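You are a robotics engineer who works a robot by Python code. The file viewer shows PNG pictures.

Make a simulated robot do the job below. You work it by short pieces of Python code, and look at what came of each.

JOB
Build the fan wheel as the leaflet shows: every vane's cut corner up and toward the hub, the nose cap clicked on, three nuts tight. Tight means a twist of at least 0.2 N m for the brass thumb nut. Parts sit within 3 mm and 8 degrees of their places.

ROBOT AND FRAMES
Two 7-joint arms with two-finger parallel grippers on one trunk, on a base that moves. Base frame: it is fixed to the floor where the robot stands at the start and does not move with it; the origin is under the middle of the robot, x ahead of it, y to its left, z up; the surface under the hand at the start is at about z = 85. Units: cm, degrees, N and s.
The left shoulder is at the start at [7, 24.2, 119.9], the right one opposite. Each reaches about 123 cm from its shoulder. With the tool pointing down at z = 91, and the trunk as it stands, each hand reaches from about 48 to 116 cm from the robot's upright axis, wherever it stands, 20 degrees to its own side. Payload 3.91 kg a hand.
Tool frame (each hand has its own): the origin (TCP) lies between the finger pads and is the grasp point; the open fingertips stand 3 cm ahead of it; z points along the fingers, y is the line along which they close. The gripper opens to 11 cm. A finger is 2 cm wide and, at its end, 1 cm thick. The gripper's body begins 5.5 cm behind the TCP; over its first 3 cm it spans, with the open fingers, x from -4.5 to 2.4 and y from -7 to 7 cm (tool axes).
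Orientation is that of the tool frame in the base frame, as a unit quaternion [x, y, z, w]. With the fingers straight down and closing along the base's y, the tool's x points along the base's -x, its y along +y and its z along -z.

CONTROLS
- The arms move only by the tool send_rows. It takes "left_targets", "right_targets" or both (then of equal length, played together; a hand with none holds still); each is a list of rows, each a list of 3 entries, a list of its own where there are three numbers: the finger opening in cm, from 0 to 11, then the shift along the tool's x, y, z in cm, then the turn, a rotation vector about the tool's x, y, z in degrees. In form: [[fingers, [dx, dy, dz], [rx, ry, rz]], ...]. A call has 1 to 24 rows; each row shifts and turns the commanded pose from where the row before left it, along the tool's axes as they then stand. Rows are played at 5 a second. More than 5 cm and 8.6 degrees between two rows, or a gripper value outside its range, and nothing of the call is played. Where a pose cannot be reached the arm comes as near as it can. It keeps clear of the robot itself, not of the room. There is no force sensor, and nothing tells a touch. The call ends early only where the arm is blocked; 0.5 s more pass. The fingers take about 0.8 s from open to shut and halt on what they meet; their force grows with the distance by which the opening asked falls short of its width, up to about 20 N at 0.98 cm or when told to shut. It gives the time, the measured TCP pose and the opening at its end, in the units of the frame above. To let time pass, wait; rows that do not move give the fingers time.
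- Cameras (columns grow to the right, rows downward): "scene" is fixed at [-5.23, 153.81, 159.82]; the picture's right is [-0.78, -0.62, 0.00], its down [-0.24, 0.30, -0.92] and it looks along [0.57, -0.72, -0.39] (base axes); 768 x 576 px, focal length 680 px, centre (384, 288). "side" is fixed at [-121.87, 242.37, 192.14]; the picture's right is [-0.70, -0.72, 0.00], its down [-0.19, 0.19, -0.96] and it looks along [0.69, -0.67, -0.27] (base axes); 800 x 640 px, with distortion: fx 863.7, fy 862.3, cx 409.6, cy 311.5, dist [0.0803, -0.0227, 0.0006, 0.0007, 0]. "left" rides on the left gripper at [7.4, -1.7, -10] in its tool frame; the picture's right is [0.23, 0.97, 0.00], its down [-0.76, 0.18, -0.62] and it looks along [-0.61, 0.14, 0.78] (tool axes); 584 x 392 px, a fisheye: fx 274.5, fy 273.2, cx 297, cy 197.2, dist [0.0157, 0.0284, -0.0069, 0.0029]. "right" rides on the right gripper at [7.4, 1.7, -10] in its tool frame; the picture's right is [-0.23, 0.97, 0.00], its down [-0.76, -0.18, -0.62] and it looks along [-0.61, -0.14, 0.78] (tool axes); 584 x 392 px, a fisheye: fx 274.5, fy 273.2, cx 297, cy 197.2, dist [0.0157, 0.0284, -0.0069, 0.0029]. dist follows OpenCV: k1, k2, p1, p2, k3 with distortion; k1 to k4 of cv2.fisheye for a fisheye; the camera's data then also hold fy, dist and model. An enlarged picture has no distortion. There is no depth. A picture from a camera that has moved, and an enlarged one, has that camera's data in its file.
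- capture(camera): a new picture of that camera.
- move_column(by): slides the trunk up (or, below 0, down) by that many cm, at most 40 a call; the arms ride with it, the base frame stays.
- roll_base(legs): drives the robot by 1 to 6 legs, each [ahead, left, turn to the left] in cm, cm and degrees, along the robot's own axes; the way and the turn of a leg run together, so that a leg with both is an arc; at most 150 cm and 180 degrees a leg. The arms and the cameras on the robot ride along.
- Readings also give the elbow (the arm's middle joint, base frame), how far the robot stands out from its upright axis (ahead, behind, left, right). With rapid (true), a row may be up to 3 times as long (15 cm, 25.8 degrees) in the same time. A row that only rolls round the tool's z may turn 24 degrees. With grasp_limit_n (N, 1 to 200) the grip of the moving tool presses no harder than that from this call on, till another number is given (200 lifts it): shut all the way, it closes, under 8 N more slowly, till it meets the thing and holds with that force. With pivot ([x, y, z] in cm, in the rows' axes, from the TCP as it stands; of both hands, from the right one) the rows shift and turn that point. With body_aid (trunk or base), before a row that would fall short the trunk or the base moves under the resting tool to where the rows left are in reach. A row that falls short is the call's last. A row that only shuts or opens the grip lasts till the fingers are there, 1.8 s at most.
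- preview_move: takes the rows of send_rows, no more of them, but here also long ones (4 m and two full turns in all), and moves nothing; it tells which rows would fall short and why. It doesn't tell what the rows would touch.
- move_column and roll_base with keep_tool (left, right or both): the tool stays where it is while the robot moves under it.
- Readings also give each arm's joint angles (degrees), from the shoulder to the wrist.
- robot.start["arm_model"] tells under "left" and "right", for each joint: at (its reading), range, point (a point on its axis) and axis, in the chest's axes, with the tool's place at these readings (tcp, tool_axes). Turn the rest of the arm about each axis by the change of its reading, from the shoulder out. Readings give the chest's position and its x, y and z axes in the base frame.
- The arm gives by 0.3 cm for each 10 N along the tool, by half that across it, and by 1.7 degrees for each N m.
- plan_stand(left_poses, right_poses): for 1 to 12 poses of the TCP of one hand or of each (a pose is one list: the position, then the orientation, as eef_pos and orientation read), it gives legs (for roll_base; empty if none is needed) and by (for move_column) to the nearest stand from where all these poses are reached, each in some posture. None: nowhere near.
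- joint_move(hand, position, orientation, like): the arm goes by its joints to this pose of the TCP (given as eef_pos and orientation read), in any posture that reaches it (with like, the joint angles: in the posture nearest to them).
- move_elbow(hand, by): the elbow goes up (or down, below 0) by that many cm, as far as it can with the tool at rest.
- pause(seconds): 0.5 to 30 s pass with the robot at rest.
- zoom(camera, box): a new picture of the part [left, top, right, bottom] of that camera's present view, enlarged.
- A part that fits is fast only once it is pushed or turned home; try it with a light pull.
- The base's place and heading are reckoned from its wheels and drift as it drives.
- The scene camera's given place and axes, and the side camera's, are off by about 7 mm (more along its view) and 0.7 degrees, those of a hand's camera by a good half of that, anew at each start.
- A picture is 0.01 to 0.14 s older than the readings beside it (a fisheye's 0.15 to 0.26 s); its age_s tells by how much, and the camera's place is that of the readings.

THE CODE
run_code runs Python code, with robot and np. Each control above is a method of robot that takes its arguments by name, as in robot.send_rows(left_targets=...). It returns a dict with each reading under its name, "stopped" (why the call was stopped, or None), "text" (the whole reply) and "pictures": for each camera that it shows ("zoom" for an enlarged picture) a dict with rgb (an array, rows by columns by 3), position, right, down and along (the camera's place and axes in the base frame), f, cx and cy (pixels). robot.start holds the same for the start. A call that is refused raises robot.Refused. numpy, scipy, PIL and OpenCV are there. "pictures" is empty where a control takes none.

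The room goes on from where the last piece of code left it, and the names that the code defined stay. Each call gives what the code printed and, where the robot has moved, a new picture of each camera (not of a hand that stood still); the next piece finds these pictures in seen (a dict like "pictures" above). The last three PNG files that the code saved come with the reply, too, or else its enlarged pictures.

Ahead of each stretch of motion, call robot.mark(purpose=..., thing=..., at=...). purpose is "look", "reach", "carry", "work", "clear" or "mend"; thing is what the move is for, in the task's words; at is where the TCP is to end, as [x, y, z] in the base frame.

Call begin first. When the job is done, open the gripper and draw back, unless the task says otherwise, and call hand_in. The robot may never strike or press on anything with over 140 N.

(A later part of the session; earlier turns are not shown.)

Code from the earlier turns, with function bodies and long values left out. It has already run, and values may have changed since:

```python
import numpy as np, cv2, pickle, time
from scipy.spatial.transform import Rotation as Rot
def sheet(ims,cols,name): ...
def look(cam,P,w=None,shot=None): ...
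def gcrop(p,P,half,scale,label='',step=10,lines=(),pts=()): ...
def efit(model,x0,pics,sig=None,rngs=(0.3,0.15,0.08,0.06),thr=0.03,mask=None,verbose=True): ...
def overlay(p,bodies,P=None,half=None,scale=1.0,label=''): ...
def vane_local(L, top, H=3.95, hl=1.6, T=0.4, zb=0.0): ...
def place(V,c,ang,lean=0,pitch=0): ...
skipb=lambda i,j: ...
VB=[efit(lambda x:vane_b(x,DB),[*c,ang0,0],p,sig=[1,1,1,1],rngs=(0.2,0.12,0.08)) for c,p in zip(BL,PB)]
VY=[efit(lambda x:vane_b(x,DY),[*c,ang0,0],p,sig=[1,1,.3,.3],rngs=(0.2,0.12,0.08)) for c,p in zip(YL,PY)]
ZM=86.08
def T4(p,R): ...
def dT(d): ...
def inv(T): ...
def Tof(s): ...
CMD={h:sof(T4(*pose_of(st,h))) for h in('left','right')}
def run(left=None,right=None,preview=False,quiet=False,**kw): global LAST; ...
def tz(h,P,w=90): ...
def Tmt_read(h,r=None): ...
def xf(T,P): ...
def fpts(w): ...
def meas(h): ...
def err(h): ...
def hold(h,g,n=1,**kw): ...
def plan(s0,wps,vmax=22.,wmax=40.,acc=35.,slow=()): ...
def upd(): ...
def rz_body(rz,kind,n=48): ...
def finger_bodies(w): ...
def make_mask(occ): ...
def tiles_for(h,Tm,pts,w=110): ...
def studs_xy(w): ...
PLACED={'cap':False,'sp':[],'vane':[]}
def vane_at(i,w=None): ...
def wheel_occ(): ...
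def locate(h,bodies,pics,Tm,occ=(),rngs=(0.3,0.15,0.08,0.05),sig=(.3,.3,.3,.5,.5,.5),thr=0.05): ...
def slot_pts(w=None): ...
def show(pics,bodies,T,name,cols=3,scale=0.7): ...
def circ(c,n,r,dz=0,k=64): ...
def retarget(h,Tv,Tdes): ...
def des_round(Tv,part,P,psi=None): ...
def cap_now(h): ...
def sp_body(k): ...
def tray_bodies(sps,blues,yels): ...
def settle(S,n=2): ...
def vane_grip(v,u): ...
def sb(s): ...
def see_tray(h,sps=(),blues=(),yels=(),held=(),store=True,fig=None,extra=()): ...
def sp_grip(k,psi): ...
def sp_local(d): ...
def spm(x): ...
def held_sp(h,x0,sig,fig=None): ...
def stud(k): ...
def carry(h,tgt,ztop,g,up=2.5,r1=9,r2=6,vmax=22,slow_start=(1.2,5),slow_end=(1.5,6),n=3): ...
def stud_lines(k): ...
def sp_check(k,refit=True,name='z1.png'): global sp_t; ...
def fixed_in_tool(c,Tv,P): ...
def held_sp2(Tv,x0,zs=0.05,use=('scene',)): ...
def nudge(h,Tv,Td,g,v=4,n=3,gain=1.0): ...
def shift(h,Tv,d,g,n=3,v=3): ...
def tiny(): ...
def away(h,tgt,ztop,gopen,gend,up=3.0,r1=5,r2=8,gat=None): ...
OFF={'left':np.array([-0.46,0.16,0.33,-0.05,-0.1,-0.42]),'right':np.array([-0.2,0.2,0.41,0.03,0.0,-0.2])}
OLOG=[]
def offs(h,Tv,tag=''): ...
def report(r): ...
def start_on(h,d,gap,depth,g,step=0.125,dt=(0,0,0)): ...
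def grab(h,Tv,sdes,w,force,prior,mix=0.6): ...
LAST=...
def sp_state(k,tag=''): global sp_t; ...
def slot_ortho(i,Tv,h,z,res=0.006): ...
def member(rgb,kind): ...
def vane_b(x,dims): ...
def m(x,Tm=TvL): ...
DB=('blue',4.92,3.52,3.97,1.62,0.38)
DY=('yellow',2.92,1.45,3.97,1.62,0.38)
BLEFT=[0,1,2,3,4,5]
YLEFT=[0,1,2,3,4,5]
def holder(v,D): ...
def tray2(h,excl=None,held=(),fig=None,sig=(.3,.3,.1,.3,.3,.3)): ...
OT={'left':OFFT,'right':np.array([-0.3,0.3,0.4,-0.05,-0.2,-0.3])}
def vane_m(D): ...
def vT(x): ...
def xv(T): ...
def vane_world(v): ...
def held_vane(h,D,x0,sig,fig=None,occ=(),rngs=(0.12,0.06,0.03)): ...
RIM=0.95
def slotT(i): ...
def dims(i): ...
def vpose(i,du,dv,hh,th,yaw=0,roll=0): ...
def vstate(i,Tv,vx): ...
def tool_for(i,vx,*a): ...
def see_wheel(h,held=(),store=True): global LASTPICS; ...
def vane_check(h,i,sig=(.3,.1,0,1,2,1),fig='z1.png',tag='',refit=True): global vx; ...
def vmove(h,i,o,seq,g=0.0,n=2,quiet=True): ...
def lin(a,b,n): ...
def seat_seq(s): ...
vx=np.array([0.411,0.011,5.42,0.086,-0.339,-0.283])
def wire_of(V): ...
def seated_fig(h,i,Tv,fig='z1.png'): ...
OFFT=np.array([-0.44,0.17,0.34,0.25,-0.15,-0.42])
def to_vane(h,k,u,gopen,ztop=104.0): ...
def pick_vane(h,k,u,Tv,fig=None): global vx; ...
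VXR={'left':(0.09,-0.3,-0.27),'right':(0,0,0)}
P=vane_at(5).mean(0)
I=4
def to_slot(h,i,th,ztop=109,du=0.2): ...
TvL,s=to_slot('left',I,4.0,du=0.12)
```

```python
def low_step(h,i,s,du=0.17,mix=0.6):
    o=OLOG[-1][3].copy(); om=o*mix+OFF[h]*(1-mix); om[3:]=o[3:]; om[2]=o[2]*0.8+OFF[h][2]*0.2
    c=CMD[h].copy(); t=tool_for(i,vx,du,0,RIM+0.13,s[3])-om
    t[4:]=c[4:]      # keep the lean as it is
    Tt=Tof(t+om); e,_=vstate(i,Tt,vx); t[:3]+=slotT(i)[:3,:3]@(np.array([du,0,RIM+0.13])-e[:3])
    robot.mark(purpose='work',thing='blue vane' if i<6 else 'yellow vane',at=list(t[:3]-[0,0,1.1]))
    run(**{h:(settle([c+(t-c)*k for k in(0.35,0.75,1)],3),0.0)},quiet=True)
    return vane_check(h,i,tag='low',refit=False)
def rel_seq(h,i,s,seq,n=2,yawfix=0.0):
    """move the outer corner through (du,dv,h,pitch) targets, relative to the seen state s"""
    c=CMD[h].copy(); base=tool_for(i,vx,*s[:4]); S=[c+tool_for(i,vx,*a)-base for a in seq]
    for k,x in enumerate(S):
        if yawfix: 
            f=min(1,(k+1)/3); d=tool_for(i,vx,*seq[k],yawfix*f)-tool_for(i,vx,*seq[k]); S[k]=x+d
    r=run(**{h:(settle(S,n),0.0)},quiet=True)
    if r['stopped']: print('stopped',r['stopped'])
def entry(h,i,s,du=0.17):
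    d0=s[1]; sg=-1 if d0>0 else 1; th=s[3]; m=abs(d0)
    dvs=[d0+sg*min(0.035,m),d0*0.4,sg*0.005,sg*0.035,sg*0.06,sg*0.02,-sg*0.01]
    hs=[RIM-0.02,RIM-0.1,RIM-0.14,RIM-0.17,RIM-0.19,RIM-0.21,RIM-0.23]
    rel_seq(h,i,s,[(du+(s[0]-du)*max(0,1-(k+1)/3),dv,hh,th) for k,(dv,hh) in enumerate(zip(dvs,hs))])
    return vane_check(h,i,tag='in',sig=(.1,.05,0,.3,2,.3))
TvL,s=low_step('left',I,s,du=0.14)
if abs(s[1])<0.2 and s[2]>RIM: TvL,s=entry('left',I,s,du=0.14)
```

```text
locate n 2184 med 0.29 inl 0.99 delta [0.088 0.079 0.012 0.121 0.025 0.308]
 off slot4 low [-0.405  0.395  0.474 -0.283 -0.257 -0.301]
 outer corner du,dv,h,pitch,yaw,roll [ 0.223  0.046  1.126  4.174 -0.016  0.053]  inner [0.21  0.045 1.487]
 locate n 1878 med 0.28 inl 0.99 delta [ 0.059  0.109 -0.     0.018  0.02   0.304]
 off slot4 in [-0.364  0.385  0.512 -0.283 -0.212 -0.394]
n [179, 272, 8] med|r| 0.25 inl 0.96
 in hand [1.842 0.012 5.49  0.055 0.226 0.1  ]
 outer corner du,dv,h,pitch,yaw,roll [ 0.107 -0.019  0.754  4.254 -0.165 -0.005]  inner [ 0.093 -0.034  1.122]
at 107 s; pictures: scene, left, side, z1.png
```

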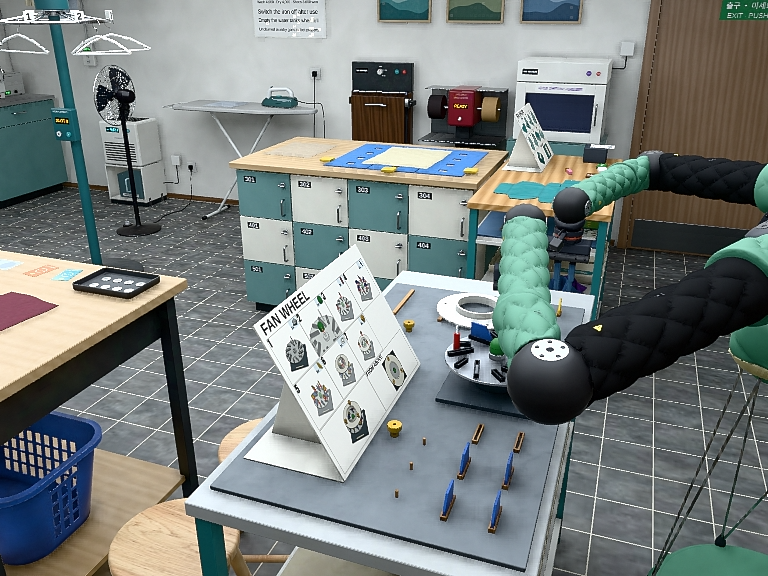

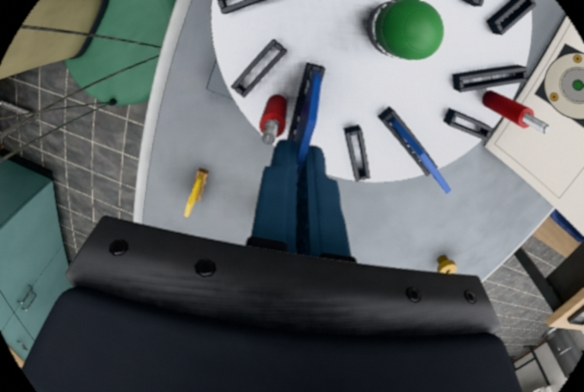

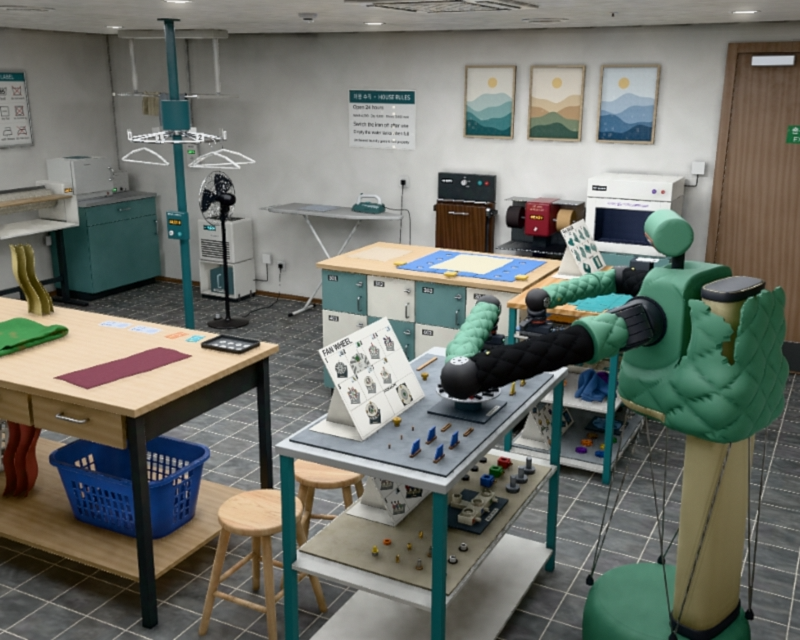

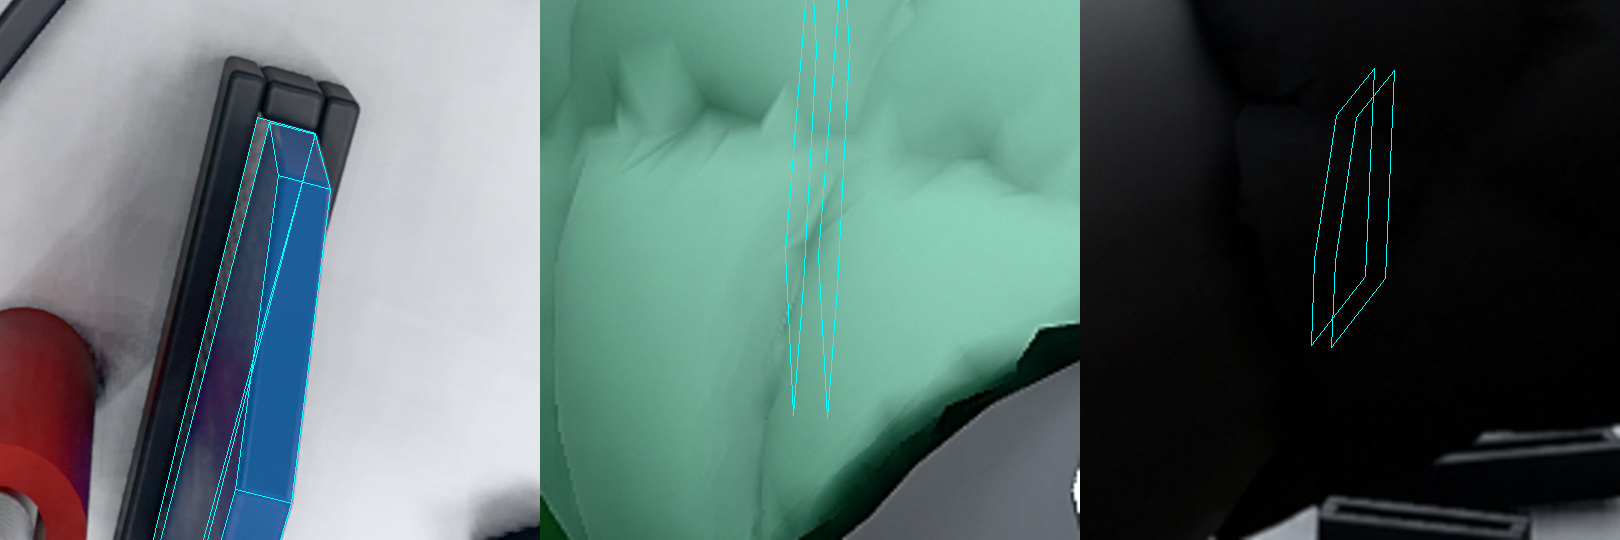

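```python
def seat(h,i,s):
    rel_seq(h,i,s,seat_seq(s),yawfix=-0.5*s[4])
    Tv,s=vane_check(h,i,tag='seated',refit=False,fig=None); seated_fig(h,i,Tv)
    # top part of the vane against the wheel
    D=dims(i); V=vane_local(*D[1:],zb=1.05); Ti=inv(Tv)
    m=lambda x:[(xf(Ti@slotT(i)@dT(x),V),D[0],{'skip':skipb})]
    pp=[tz(h,xf(Ti@slotT(i),P),64) for P in([D[1]/2-0.3,0,1.6],[D[1]/2-1.4,0,3.5])]
    x=efit(m,np.zeros(6),pp,sig=[.1,.05,.2,1,1,.3],rngs=(0.1,0.05,0.03),mask=make_mask(finger_bodies(LAST[h+'_grip_width'])),thr=0.02); print(' seated fit',x)
    return Tv,s
TvL,s=seat('left',I,s)
```

```text
locate n 1999 med 0.26 inl 0.99 delta [ 0.074  0.088 -0.002 -0.034  0.038 -0.027]
 off slot4 seated [-0.39   0.387  0.433  0.047 -0.171 -0.431]
 outer corner du,dv,h,pitch,yaw,roll [ 0.017  0.013 -0.159  0.018  0.248 -0.067]  inner [ 0.017  0.034 -0.158]
n [88, 128] med|r| 0.33 inl 0.99
 seated fit [ 0.112  0.066  0.014  0.127 -0.041  0.123]
at 109 s; pictures: scene, left, side, z1.png
```

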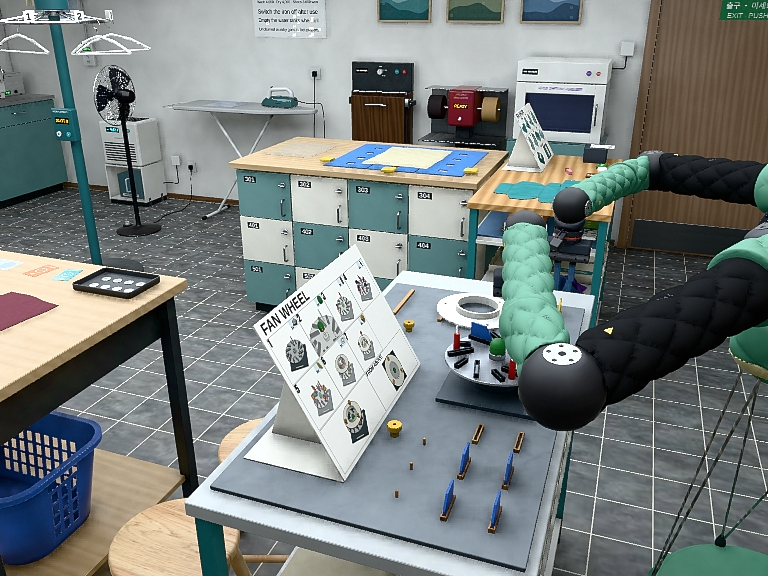

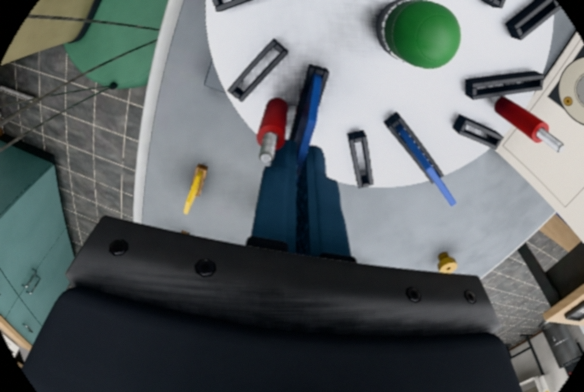

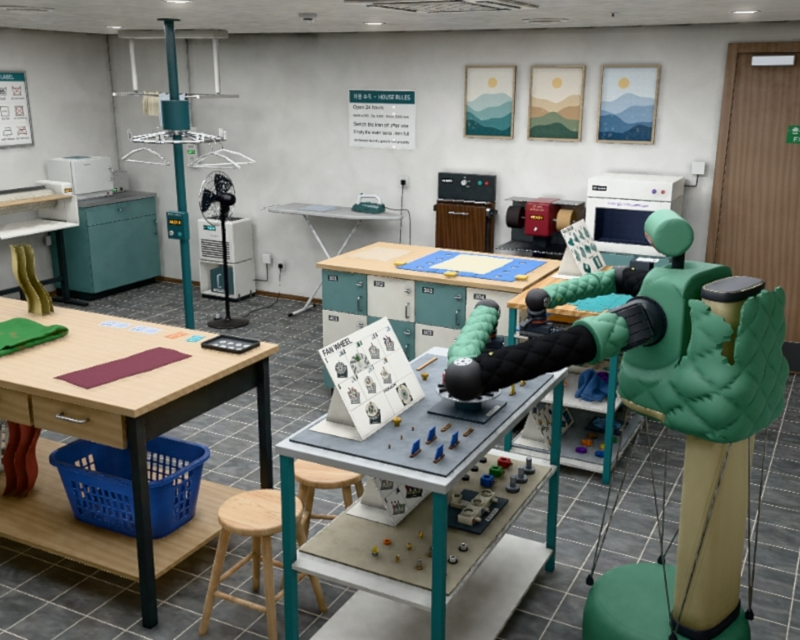

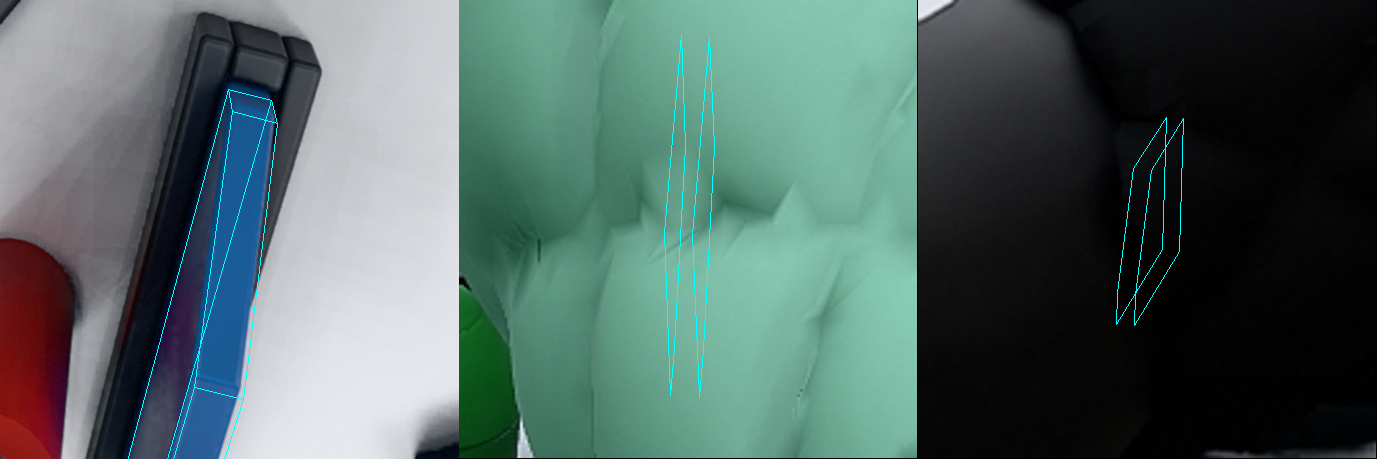

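```python
PLACED['vane'].append(4)
OFF['left']=np.array([-0.40,0.34,0.44,-0.05,-0.2,-0.42]); OT['left']=np.array([-0.40,0.24,0.33,0.15,-0.2,-0.35])
TvL=to_vane('left',1,-0.6,0.85)
pick_vane('left',1,-0.6,TvL); I=3
tgt=tool_for(I,vx,0.2,0,RIM+0.6,4)-OFF['left']; t2=tool_for(I,vx,0,0,0,0)-OFF['left']
S=carry('left',tgt,109,0.0,r1=12,r2=4.5,slow_start=(1.5,4),slow_end=(2.0,4),n=1)+[t2]
r=run(left=(S,0.0),preview=True); print({k:v for k,v in r.items() if k not in('pictures',)})
P=vane_at(4).mean(0); sheet([gcrop(look(c,P),P,130,3,lines=wire_of(vane_at(4))[:2]+wire_of(vane_at(5))[:2]) for c in('scene','side')],2,'z1.png')
```

```text
19 rows: every row is in reach
19 rows
left meas [ 43.66   68.99   94.51  107.979  -0.093   0.067] -cmd [-0.226  0.005  0.02  -0.171 -0.293 -0.283] w 1.81 J [57.1, 108.8, -72.2, 121.5, 91.6, -72.9, -58.0] elbow [-4.22, 76.74, 128.44]
t 112.8 stopped None chest [0.77, 0.44, 119.88]
 locate n 1129 med 0.45 inl 0.97 delta [ 0.138  0.084 -0.087 -0.092 -0.7    0.08 ]
 off hover [-0.363  0.398  0.417  0.07  -0.836 -0.657]
corr [-0.022 -0.095 -3.352  0.048  0.     0.   ]
6 rows
left meas [ 43.56   68.95   90.96  107.979  -0.185   0.135] -cmd [-0.304  0.06  -0.178 -0.219 -0.385 -0.215] w 0.31 J [55.2, 107.7, -74.6, 120.8, 89.5, -69.2, -57.5] elbow [-3.14, 76.68, 128.12]
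t 114.5 stopped None chest [0.77, 0.44, 119.88]
 locate n 570 med 0.35 inl 0.88 delta [ 0.154 -0.043  0.186 -0.613 -0.757  0.158]
 off grip [-0.49   0.372  0.144 -0.008 -0.726 -1.17 ]
from table [ 0.598  0.037  5.195  0.614  0.757 -0.11 ] by command [0.683 0.051 5.388 0.    0.    0.048]
20 rows: every row is in reach
{'stopped': None, 'text': 'every row is in reach', 'every row is in reach': ''}
at 115 s; pictures: scene, left, side, z1.png
```

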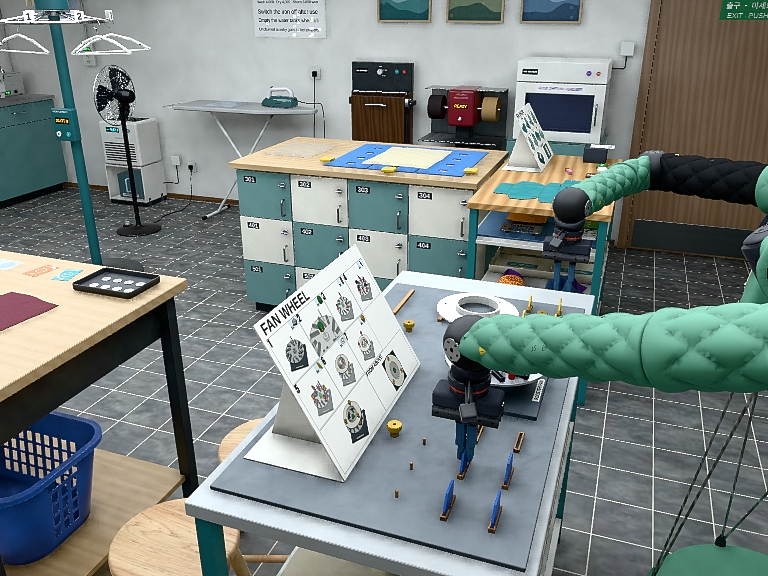

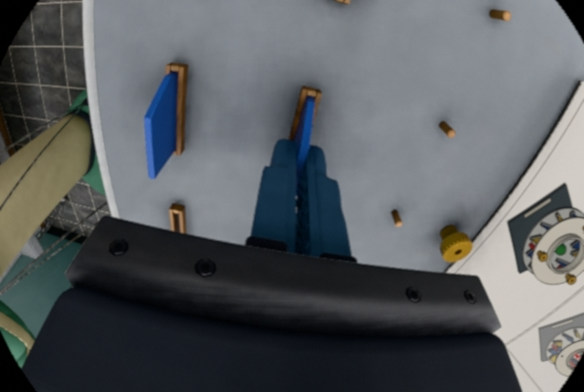

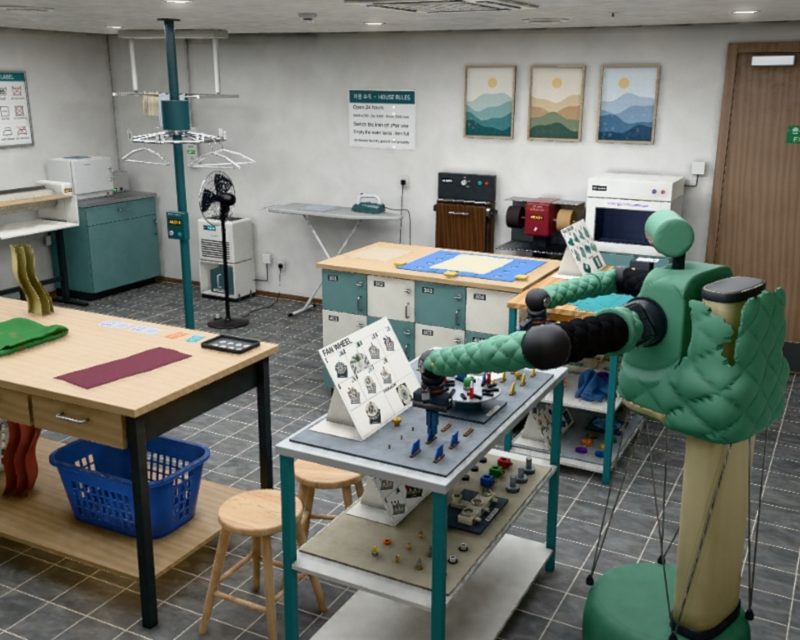

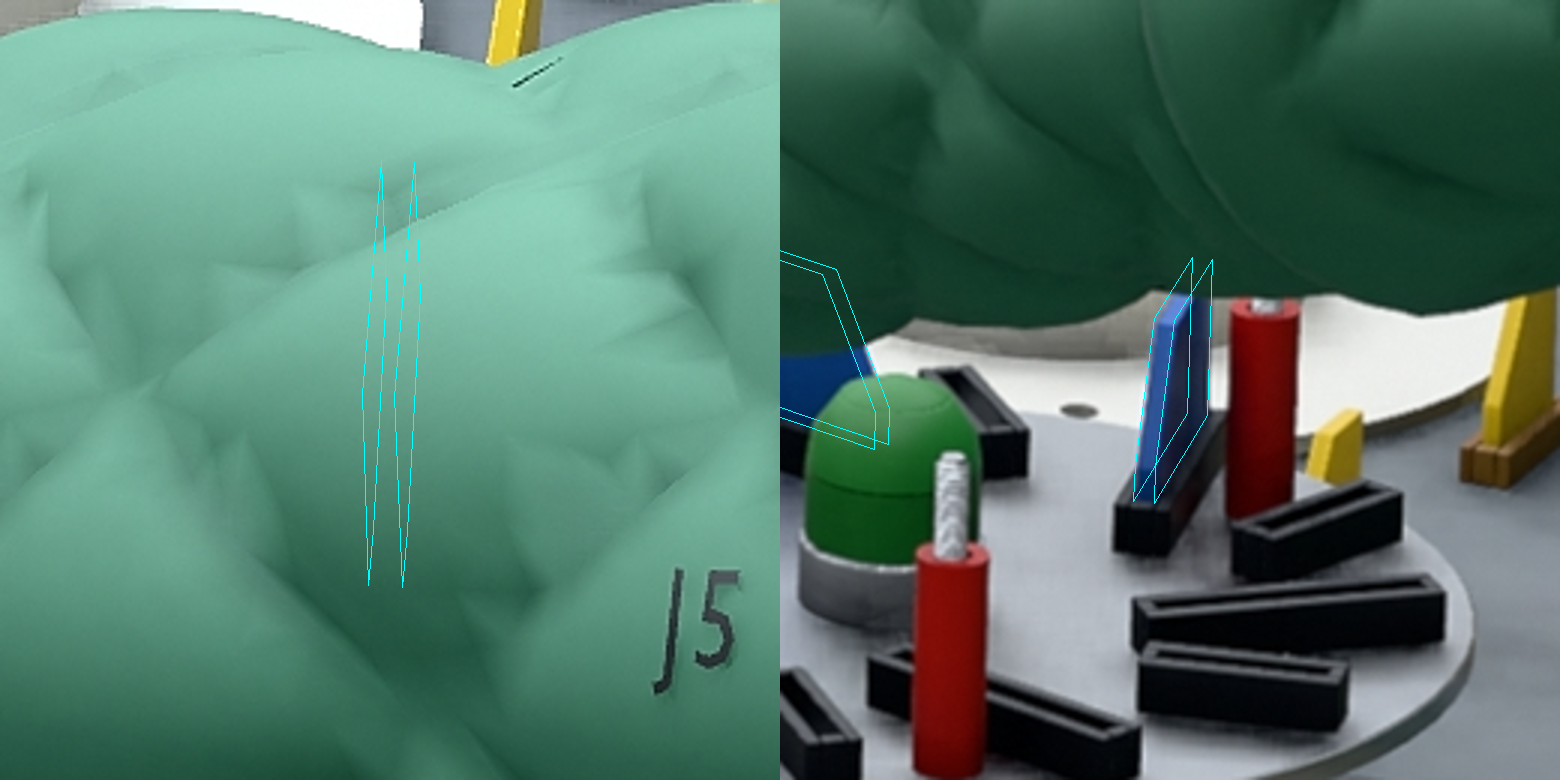

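```python
vx[2]=5.22
TvL,s=to_slot('left',I,4.0)
```

```text
21 rows: every row is in reach
21 rows
left meas [45.88  38.55  99.66  58.978  3.219 -1.735] -cmd [-0.272 -0.038  0.125  0.102 -0.171 -0.141] w 0.31 J [55.0, 84.1, -54.8, 143.7, 84.7, -94.8, -62.7] elbow [15.18, 77.84, 116.85]
t 118.8 stopped None chest [0.82, 0.27, 119.75]
 locate n 1869 med 0.26 inl 1.00 delta [-0.002  0.061 -0.013  0.23  -0.207 -0.17 ]
 off slot3 hover [-0.349  0.307  0.428  0.127 -0.259 -0.115]
n [185, 156, 0] med|r| 0.15 inl 0.97
 in hand [ 0.578  0.009  5.22   0.089  0.322 -0.079]
 outer corner du,dv,h,pitch,yaw,roll [ 0.208 -0.036  1.541  3.887 -0.023  0.232]  inner [ 0.197 -0.038  1.878]
at 119 s; pictures: scene, left, side, z1.png
```

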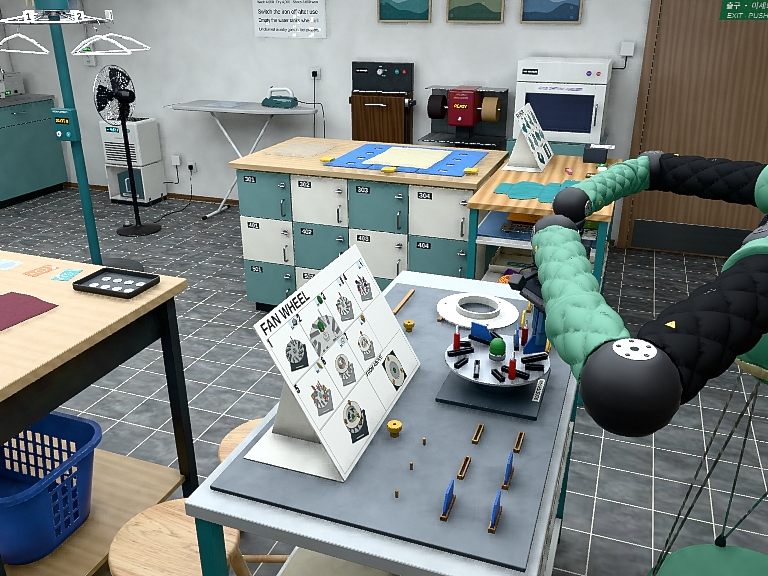

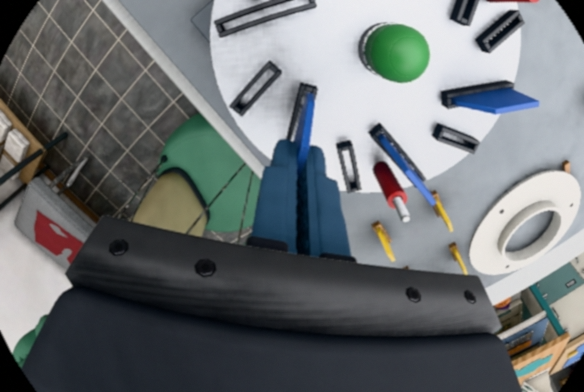

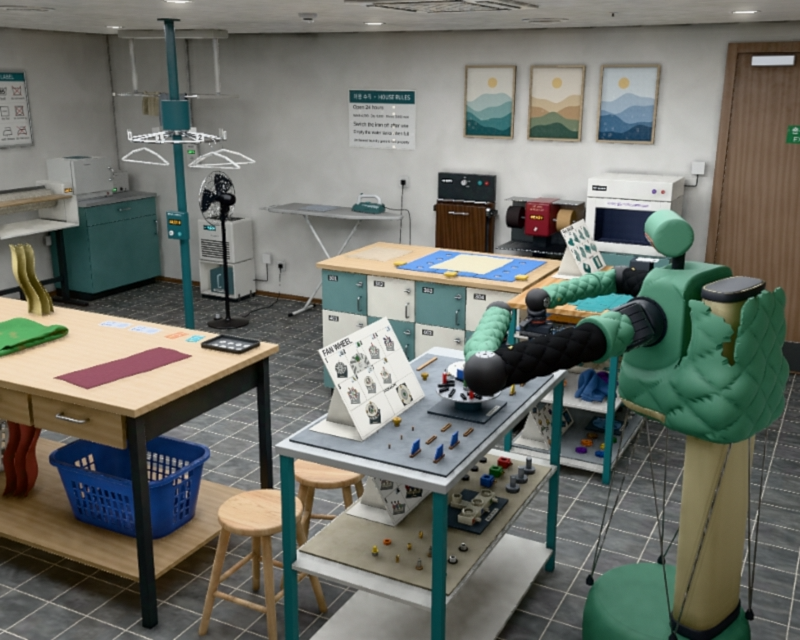

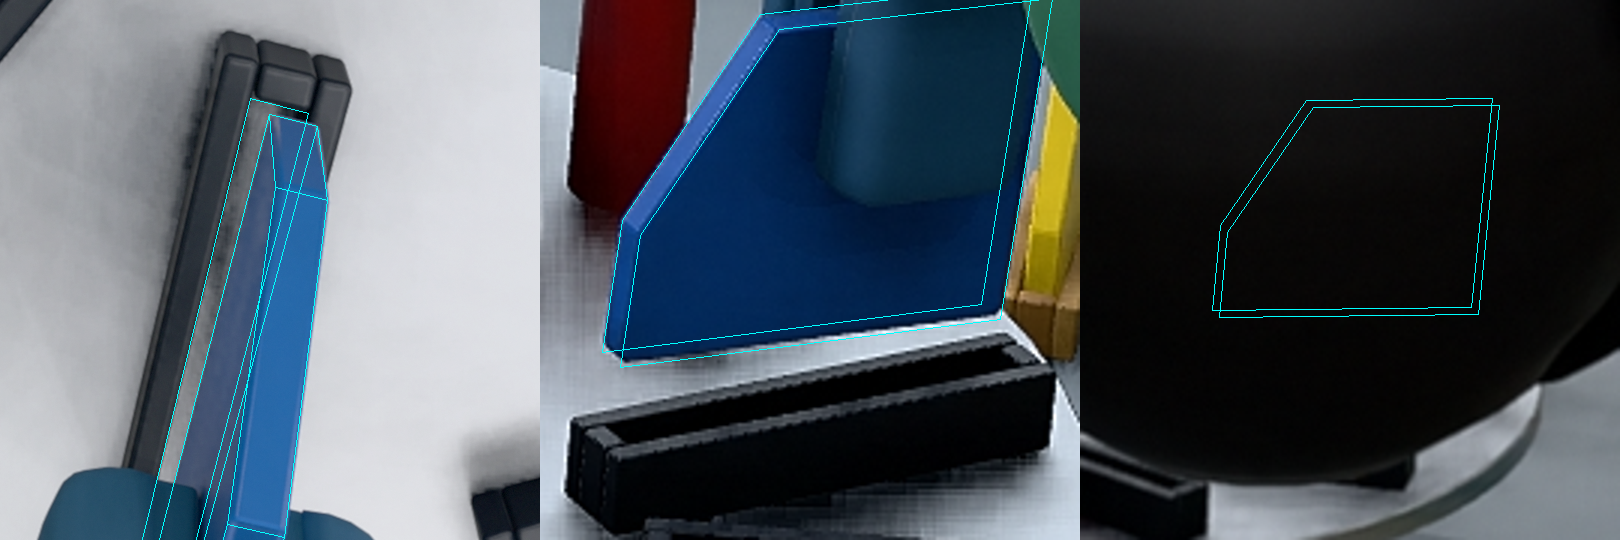

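```python
T=vT(vx); pp=[tz('left',xf(T,P),64) for P in([2.1,0,0.6],[1.0,0,3])]+[fixed_in_tool('scene',TvL,xf(TvL@T,[0,0,1.5]))]
m=lambda x:vane_m(('blue',x[6],x[7],x[8],x[9],0.385))(x[:6])
x=efit(m,np.r_[vx,4.92,3.52,3.9,1.55],pp,sig=[.3,.1,.3,1,2,1,.3,.3,.3,.3],rngs=(0.12,0.06,0.04),mask=make_mask(finger_bodies(0.31)),thr=0.02); print(x)
overlay(pp[2],m(x),xf(T,[0,0,2]),130,3).save('z2.png')
```

```text
n [192, 153, 68] med|r| 0.11 inl 0.96
[ 0.609  0.003  5.138  0.064  0.57  -0.122  4.908  3.529  3.906  1.548]
at 119 s; pictures: z2.png
```

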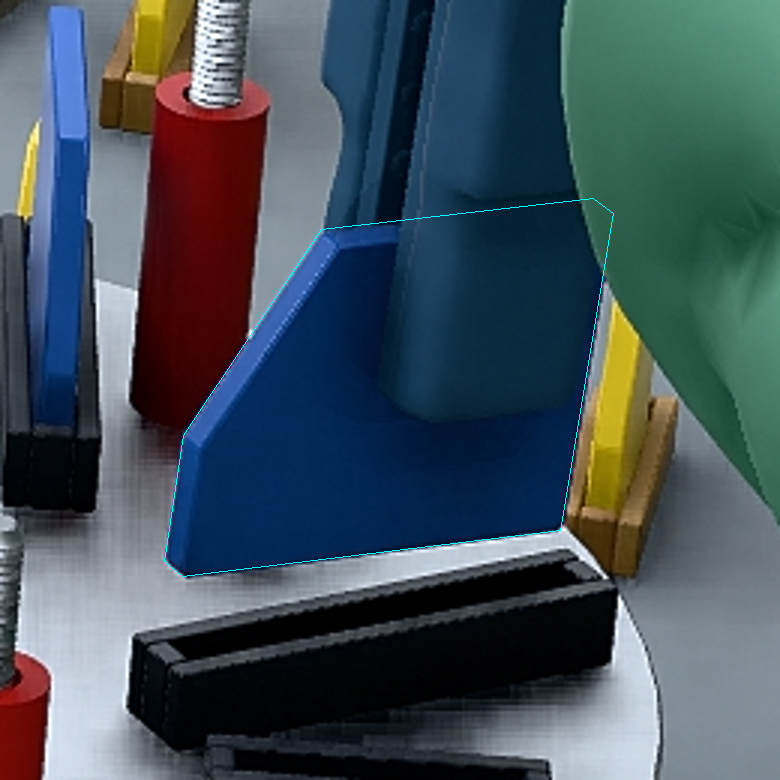

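```python
DB=('blue',4.91,3.53,3.91,1.55,0.385); DY=('yellow',2.91,1.45,3.91,1.55,0.385); ZV=ZM+0.05
def vane_b(x,dims): return [(place(vane_local(*dims[1:],zb=0.8),[x[0],x[1],ZV],x[2],x[3]),dims[0],{'skip':skipb})]
def vane_world(v): return T4(np.r_[v[:2],ZV],Rot.from_euler('z',v[2],degrees=True).as_matrix())
vx=x[:6].copy(); s,_=vstate(I,TvL,vx); print(s)
def insert(h,i,s,du=0.17):
    Tv,s=low_step(h,i,s,du=du)
    if not(abs(s[1])<0.2 and s[2]>RIM-0.02 and s[0]>0.0): print('CHECK low'); return Tv,s,False
    Tv,s=entry(h,i,s,du=du)
    if not(s[2]<RIM-0.13 and abs(s[1])<0.08): print('CHECK entry'); return Tv,s,False
    Tv,s=seat(h,i,s)
    return Tv,s,abs(s[2])<0.2
TvL,s,ok=insert('left',I,s); print(ok); report(LAST)
```

```text
[ 0.235 -0.032  1.615  4.135  0.02   0.204]
 locate n 1862 med 0.24 inl 0.99 delta [ 0.06   0.128  0.029  0.255 -0.167 -0.203]
 off slot3 low [-0.259  0.327  0.364  0.161 -0.211 -0.116]
 outer corner du,dv,h,pitch,yaw,roll [ 0.236 -0.091  1.013  4.176  0.024  0.228]  inner [ 0.223 -0.089  1.373]
 locate n 1964 med 0.29 inl 1.00 delta [ 0.081 -0.002 -0.038 -0.011 -0.236 -0.305]
 off slot3 in [-0.361  0.408  0.563  0.254 -0.408 -0.308]
n [185, 156, 0] med|r| 0.28 inl 0.96
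 in hand [ 0.62  -0.007  5.138  0.276  1.39  -0.106]
 outer corner du,dv,h,pitch,yaw,roll [0.195 0.103 0.886 4.926 0.111 0.168]  inner [0.176 0.113 1.311]
CHECK entry
False
left meas [45.78  38.58  99.04  59.134  3.18  -1.887] -cmd [-0.229  0.061  0.335  0.287 -0.21  -0.293] w 0.31 J [54.2, 84.4, -55.2, 143.9, 83.7, -93.8, -62.7] elbow [15.01, 77.66, 116.79]
t 122.0 stopped None chest [0.81, 0.25, 119.76]
at 122 s; pictures: scene, left, side, z1.png
```

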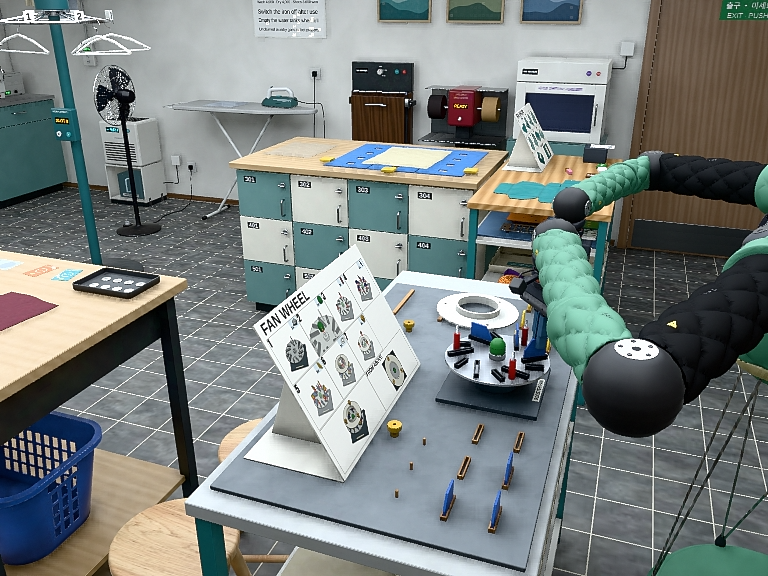

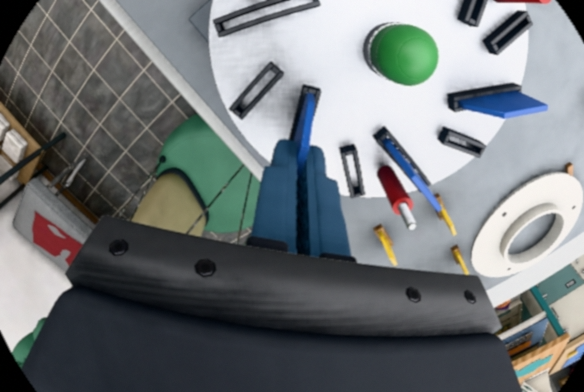

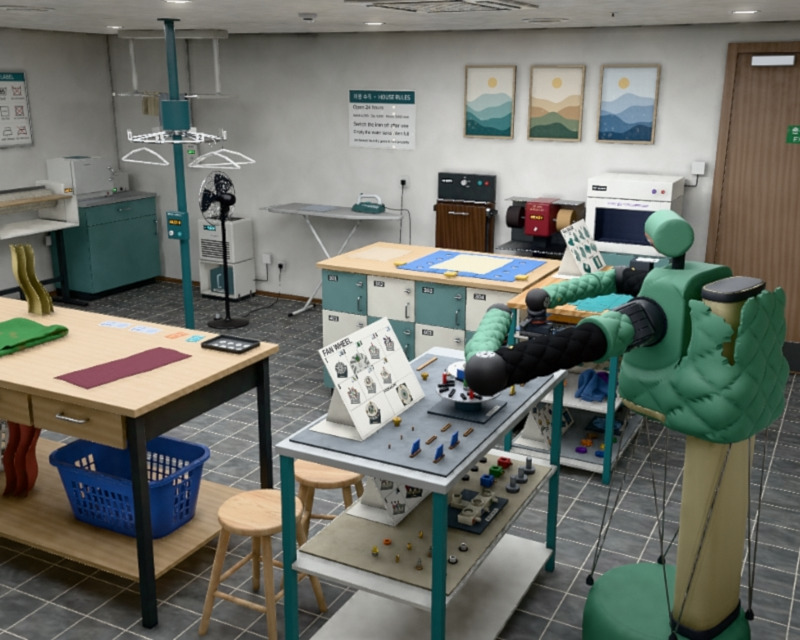

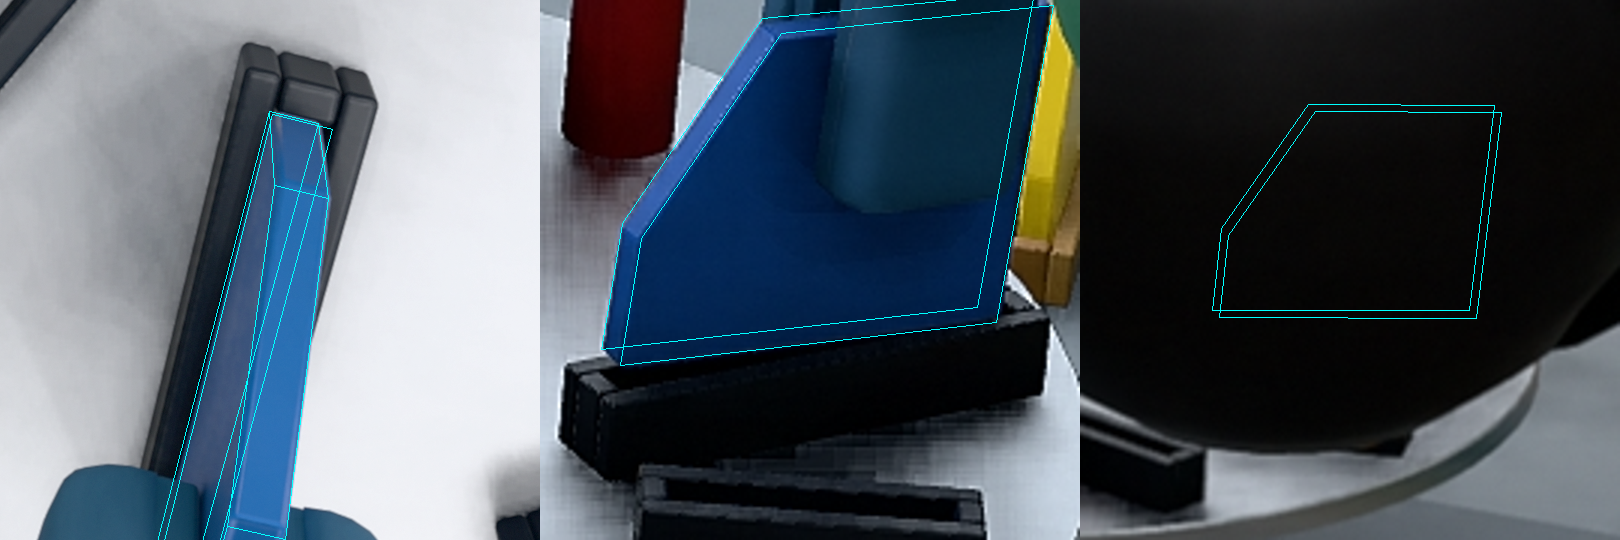

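```python
def retry(h,i,s,ease=0.04):
    d0=s[1]; sg=-1 if d0>0 else 1; th=s[3]; du=max(s[0],0.12)
    dvs=[d0*0.65,d0*0.3,0,sg*0.03,sg*0.05,sg*0.02]
    hs=[s[2]+ease,s[2]+ease,s[2]+ease,s[2]+ease/2,s[2],s[2]-0.03]
    rel_seq(h,i,s,[(du,dv,hh,th) for dv,hh in zip(dvs,hs)])
    return vane_check(h,i,tag='in2',sig=(.1,.05,0,.3,2,.3))
TvL,s=retry('left',I,s)
if s[2]<RIM-0.15 and abs(s[1])<0.08: TvL,s=seat('left',I,s)
```

```text
locate n 2056 med 0.31 inl 0.99 delta [ 0.031  0.048  0.011  0.286 -0.226 -0.199]
 off slot3 in2 [-0.343  0.342  0.491  0.158 -0.246 -0.059]
n [182, 151, 0] med|r| 0.32 inl 0.93
 in hand [ 0.614 -0.014  5.138  0.355  0.898  0.022]
 outer corner du,dv,h,pitch,yaw,roll [ 0.141 -0.026  0.805  4.444 -0.128  0.56 ]  inner [ 0.126 -0.037  1.188]
at 124 s; pictures: scene, side, z1.png
```

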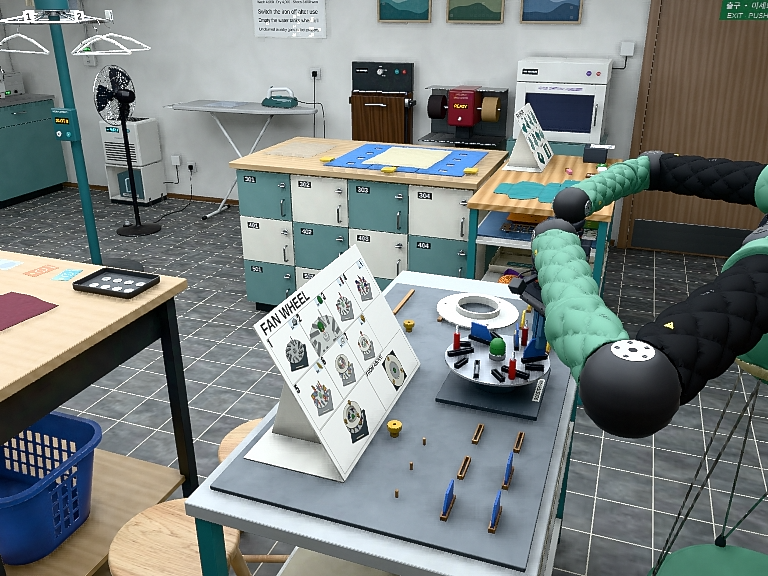

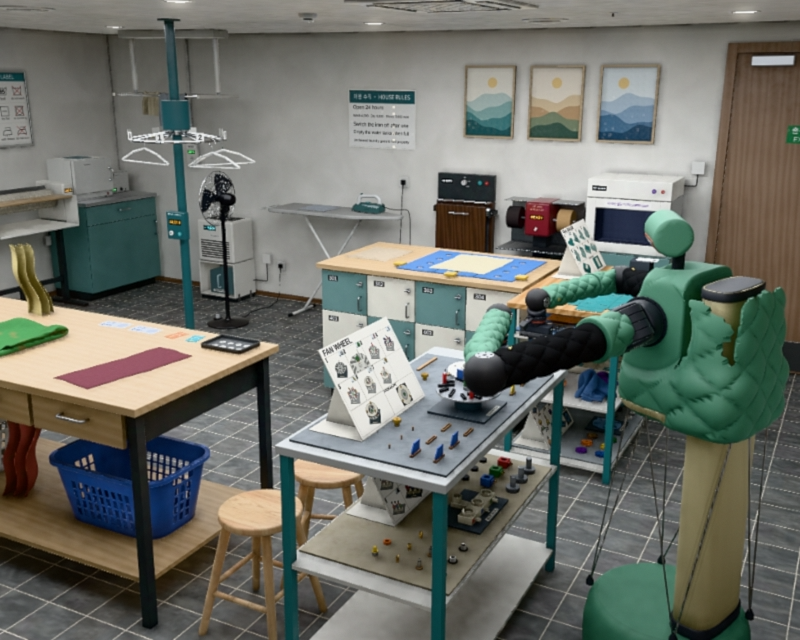

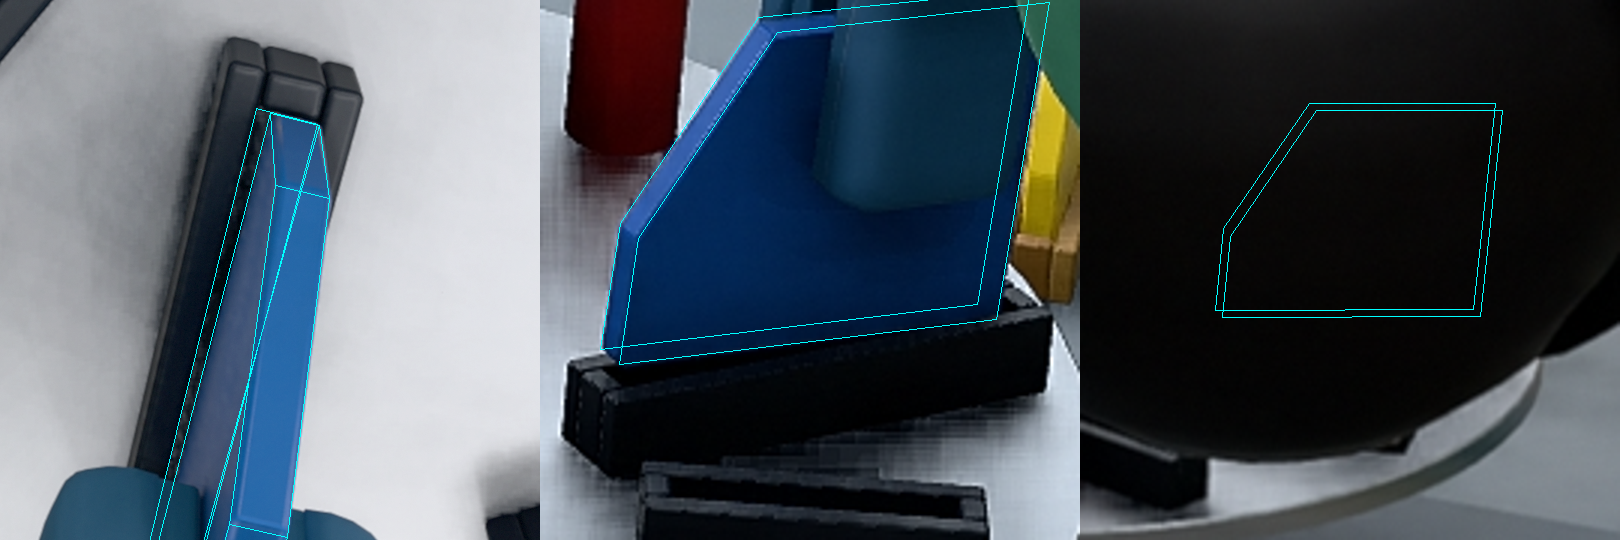

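```python
TvL,s=seat('left',I,s); report(LAST)
```

```text
locate n 1944 med 0.30 inl 0.99 delta [ 0.005  0.046 -0.062 -0.054  0.269 -0.247]
 off slot3 seated [-0.358  0.321  0.567  0.198  0.003 -0.605]
 outer corner du,dv,h,pitch,yaw,roll [ 0.019 -0.03  -0.02   0.495  0.001  0.21 ]  inner [ 0.019 -0.03   0.022]
n [87, 71] med|r| 0.20 inl 1.00
 seated fit [ 0.079 -0.021  0.003  0.114  0.036 -0.012]
left meas [45.93  38.75  97.96  59.078 -0.369  0.186] -cmd [-0.296  0.053  0.305  0.153  0.054 -0.502] w 0.31 J [53.0, 85.2, -55.5, 142.3, 86.2, -90.5, -64.7] elbow [14.26, 77.86, 117.08]
t 125.8 stopped None chest [0.79, 0.26, 119.76]
at 126 s; pictures: scene, left, side, z1.png
```

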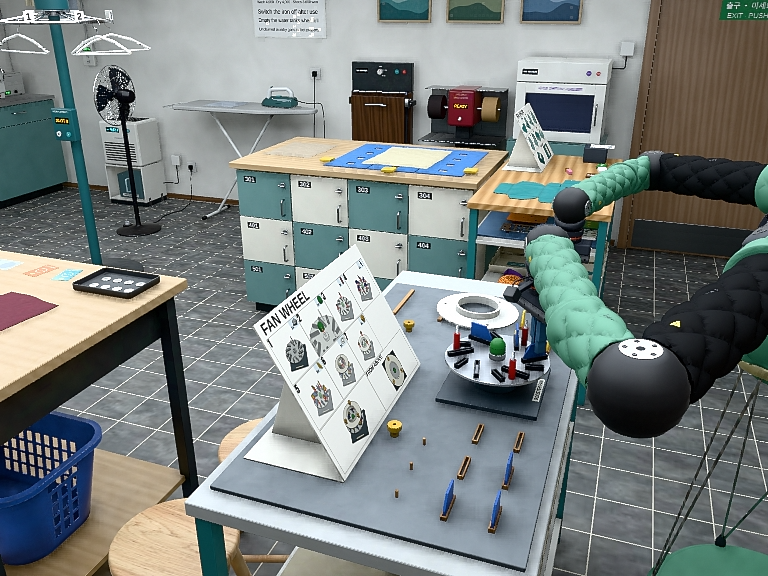

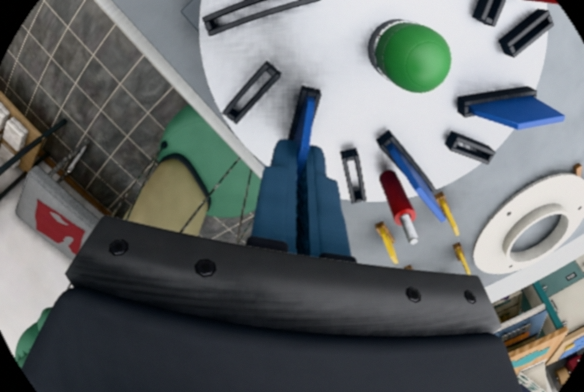

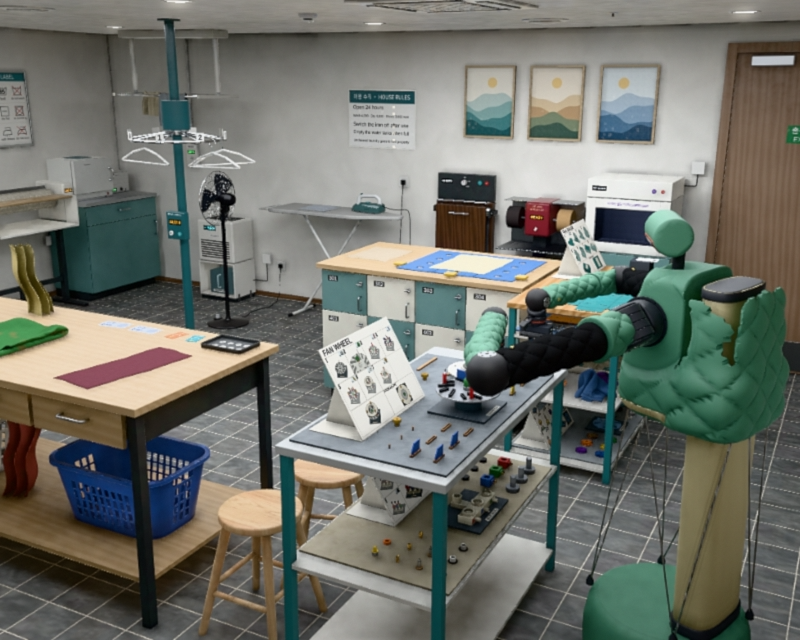

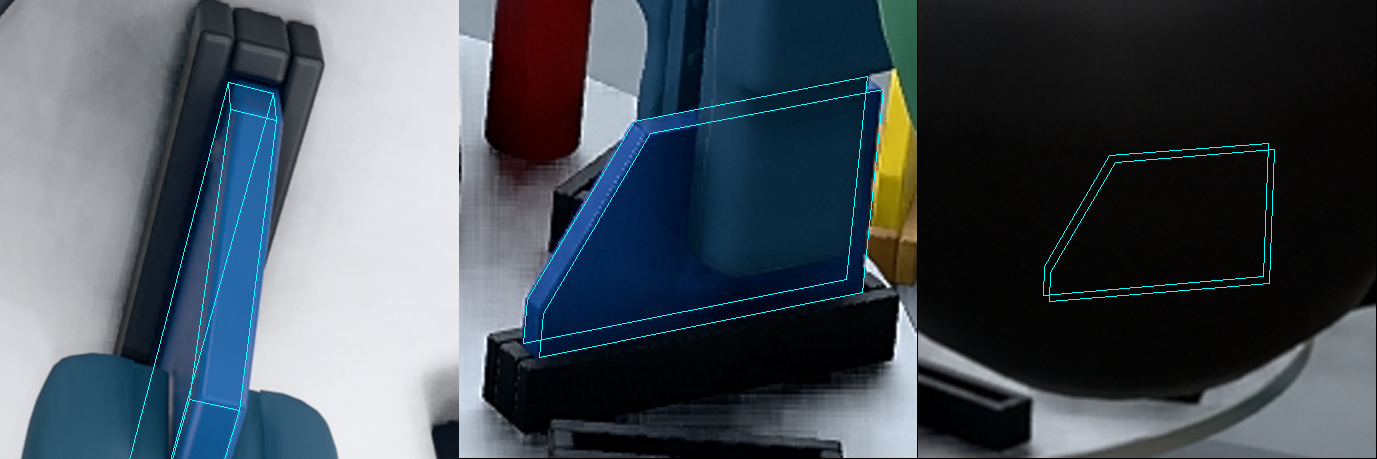

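```python
PLACED['vane'].append(3); VXR['left']=(0.09,0.1,-0.12)
OT['left']=np.array([-0.42,0.33,0.32,0.1,-0.3,-0.4])
TvL=to_vane('left',4,-2.1,1.2)
pick_vane('left',4,-2.1,TvL); I=2
print(vx)
P=vane_at(3).mean(0); sheet([gcrop(look(c,P),P,130,2.5,lines=[L for k in PLACED['vane'] for L in wire_of(vane_at(k))[:2]]) for c in('scene','side')],2,'z1.png')
```

```text
18 rows: every row is in reach
18 rows
left meas [ 36.92   65.37   94.32  108.232  -0.026   0.16 ] -cmd [-0.307  0.155 -0.18   0.032 -0.326 -0.24 ] w 1.77 J [56.3, 115.8, -75.1, 130.3, 90.5, -68.7, -55.4] elbow [-9.71, 74.5, 131.76]
t 130.0 stopped None chest [0.71, 0.28, 119.7]
 locate n 1182 med 0.46 inl 0.96 delta [ 0.115 -0.009  0.098  0.396 -0.319  0.104]
 off hover [-0.465  0.436  0.222 -0.004 -0.727 -0.124]
corr [ 0.027 -0.064 -3.241  0.063  0.     0.   ]
6 rows
left meas [ 37.07   65.27   91.1   108.232  -0.237   0.454] -cmd [-0.184  0.119 -0.159 -0.031 -0.537  0.054] w 0.3 J [54.6, 114.1, -77.5, 129.6, 87.9, -65.7, -54.3] elbow [-7.96, 75.31, 131.65]
t 131.7 stopped None chest [0.69, 0.27, 119.7]
 locate n 746 med 0.42 inl 0.98 delta [-0.029  0.102  0.019  0.797 -0.143 -0.058]
 off grip [-0.314  0.335  0.301  0.158 -0.688  0.311]
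from table [ 2.211 -0.027  5.425 -0.797  0.144  0.121] by command [ 2.169 -0.003  5.449  0.     0.     0.063]
[ 2.161  0.01   5.434  0.09   0.122 -0.12 ]
at 132 s; pictures: scene, left, side, z1.png
```

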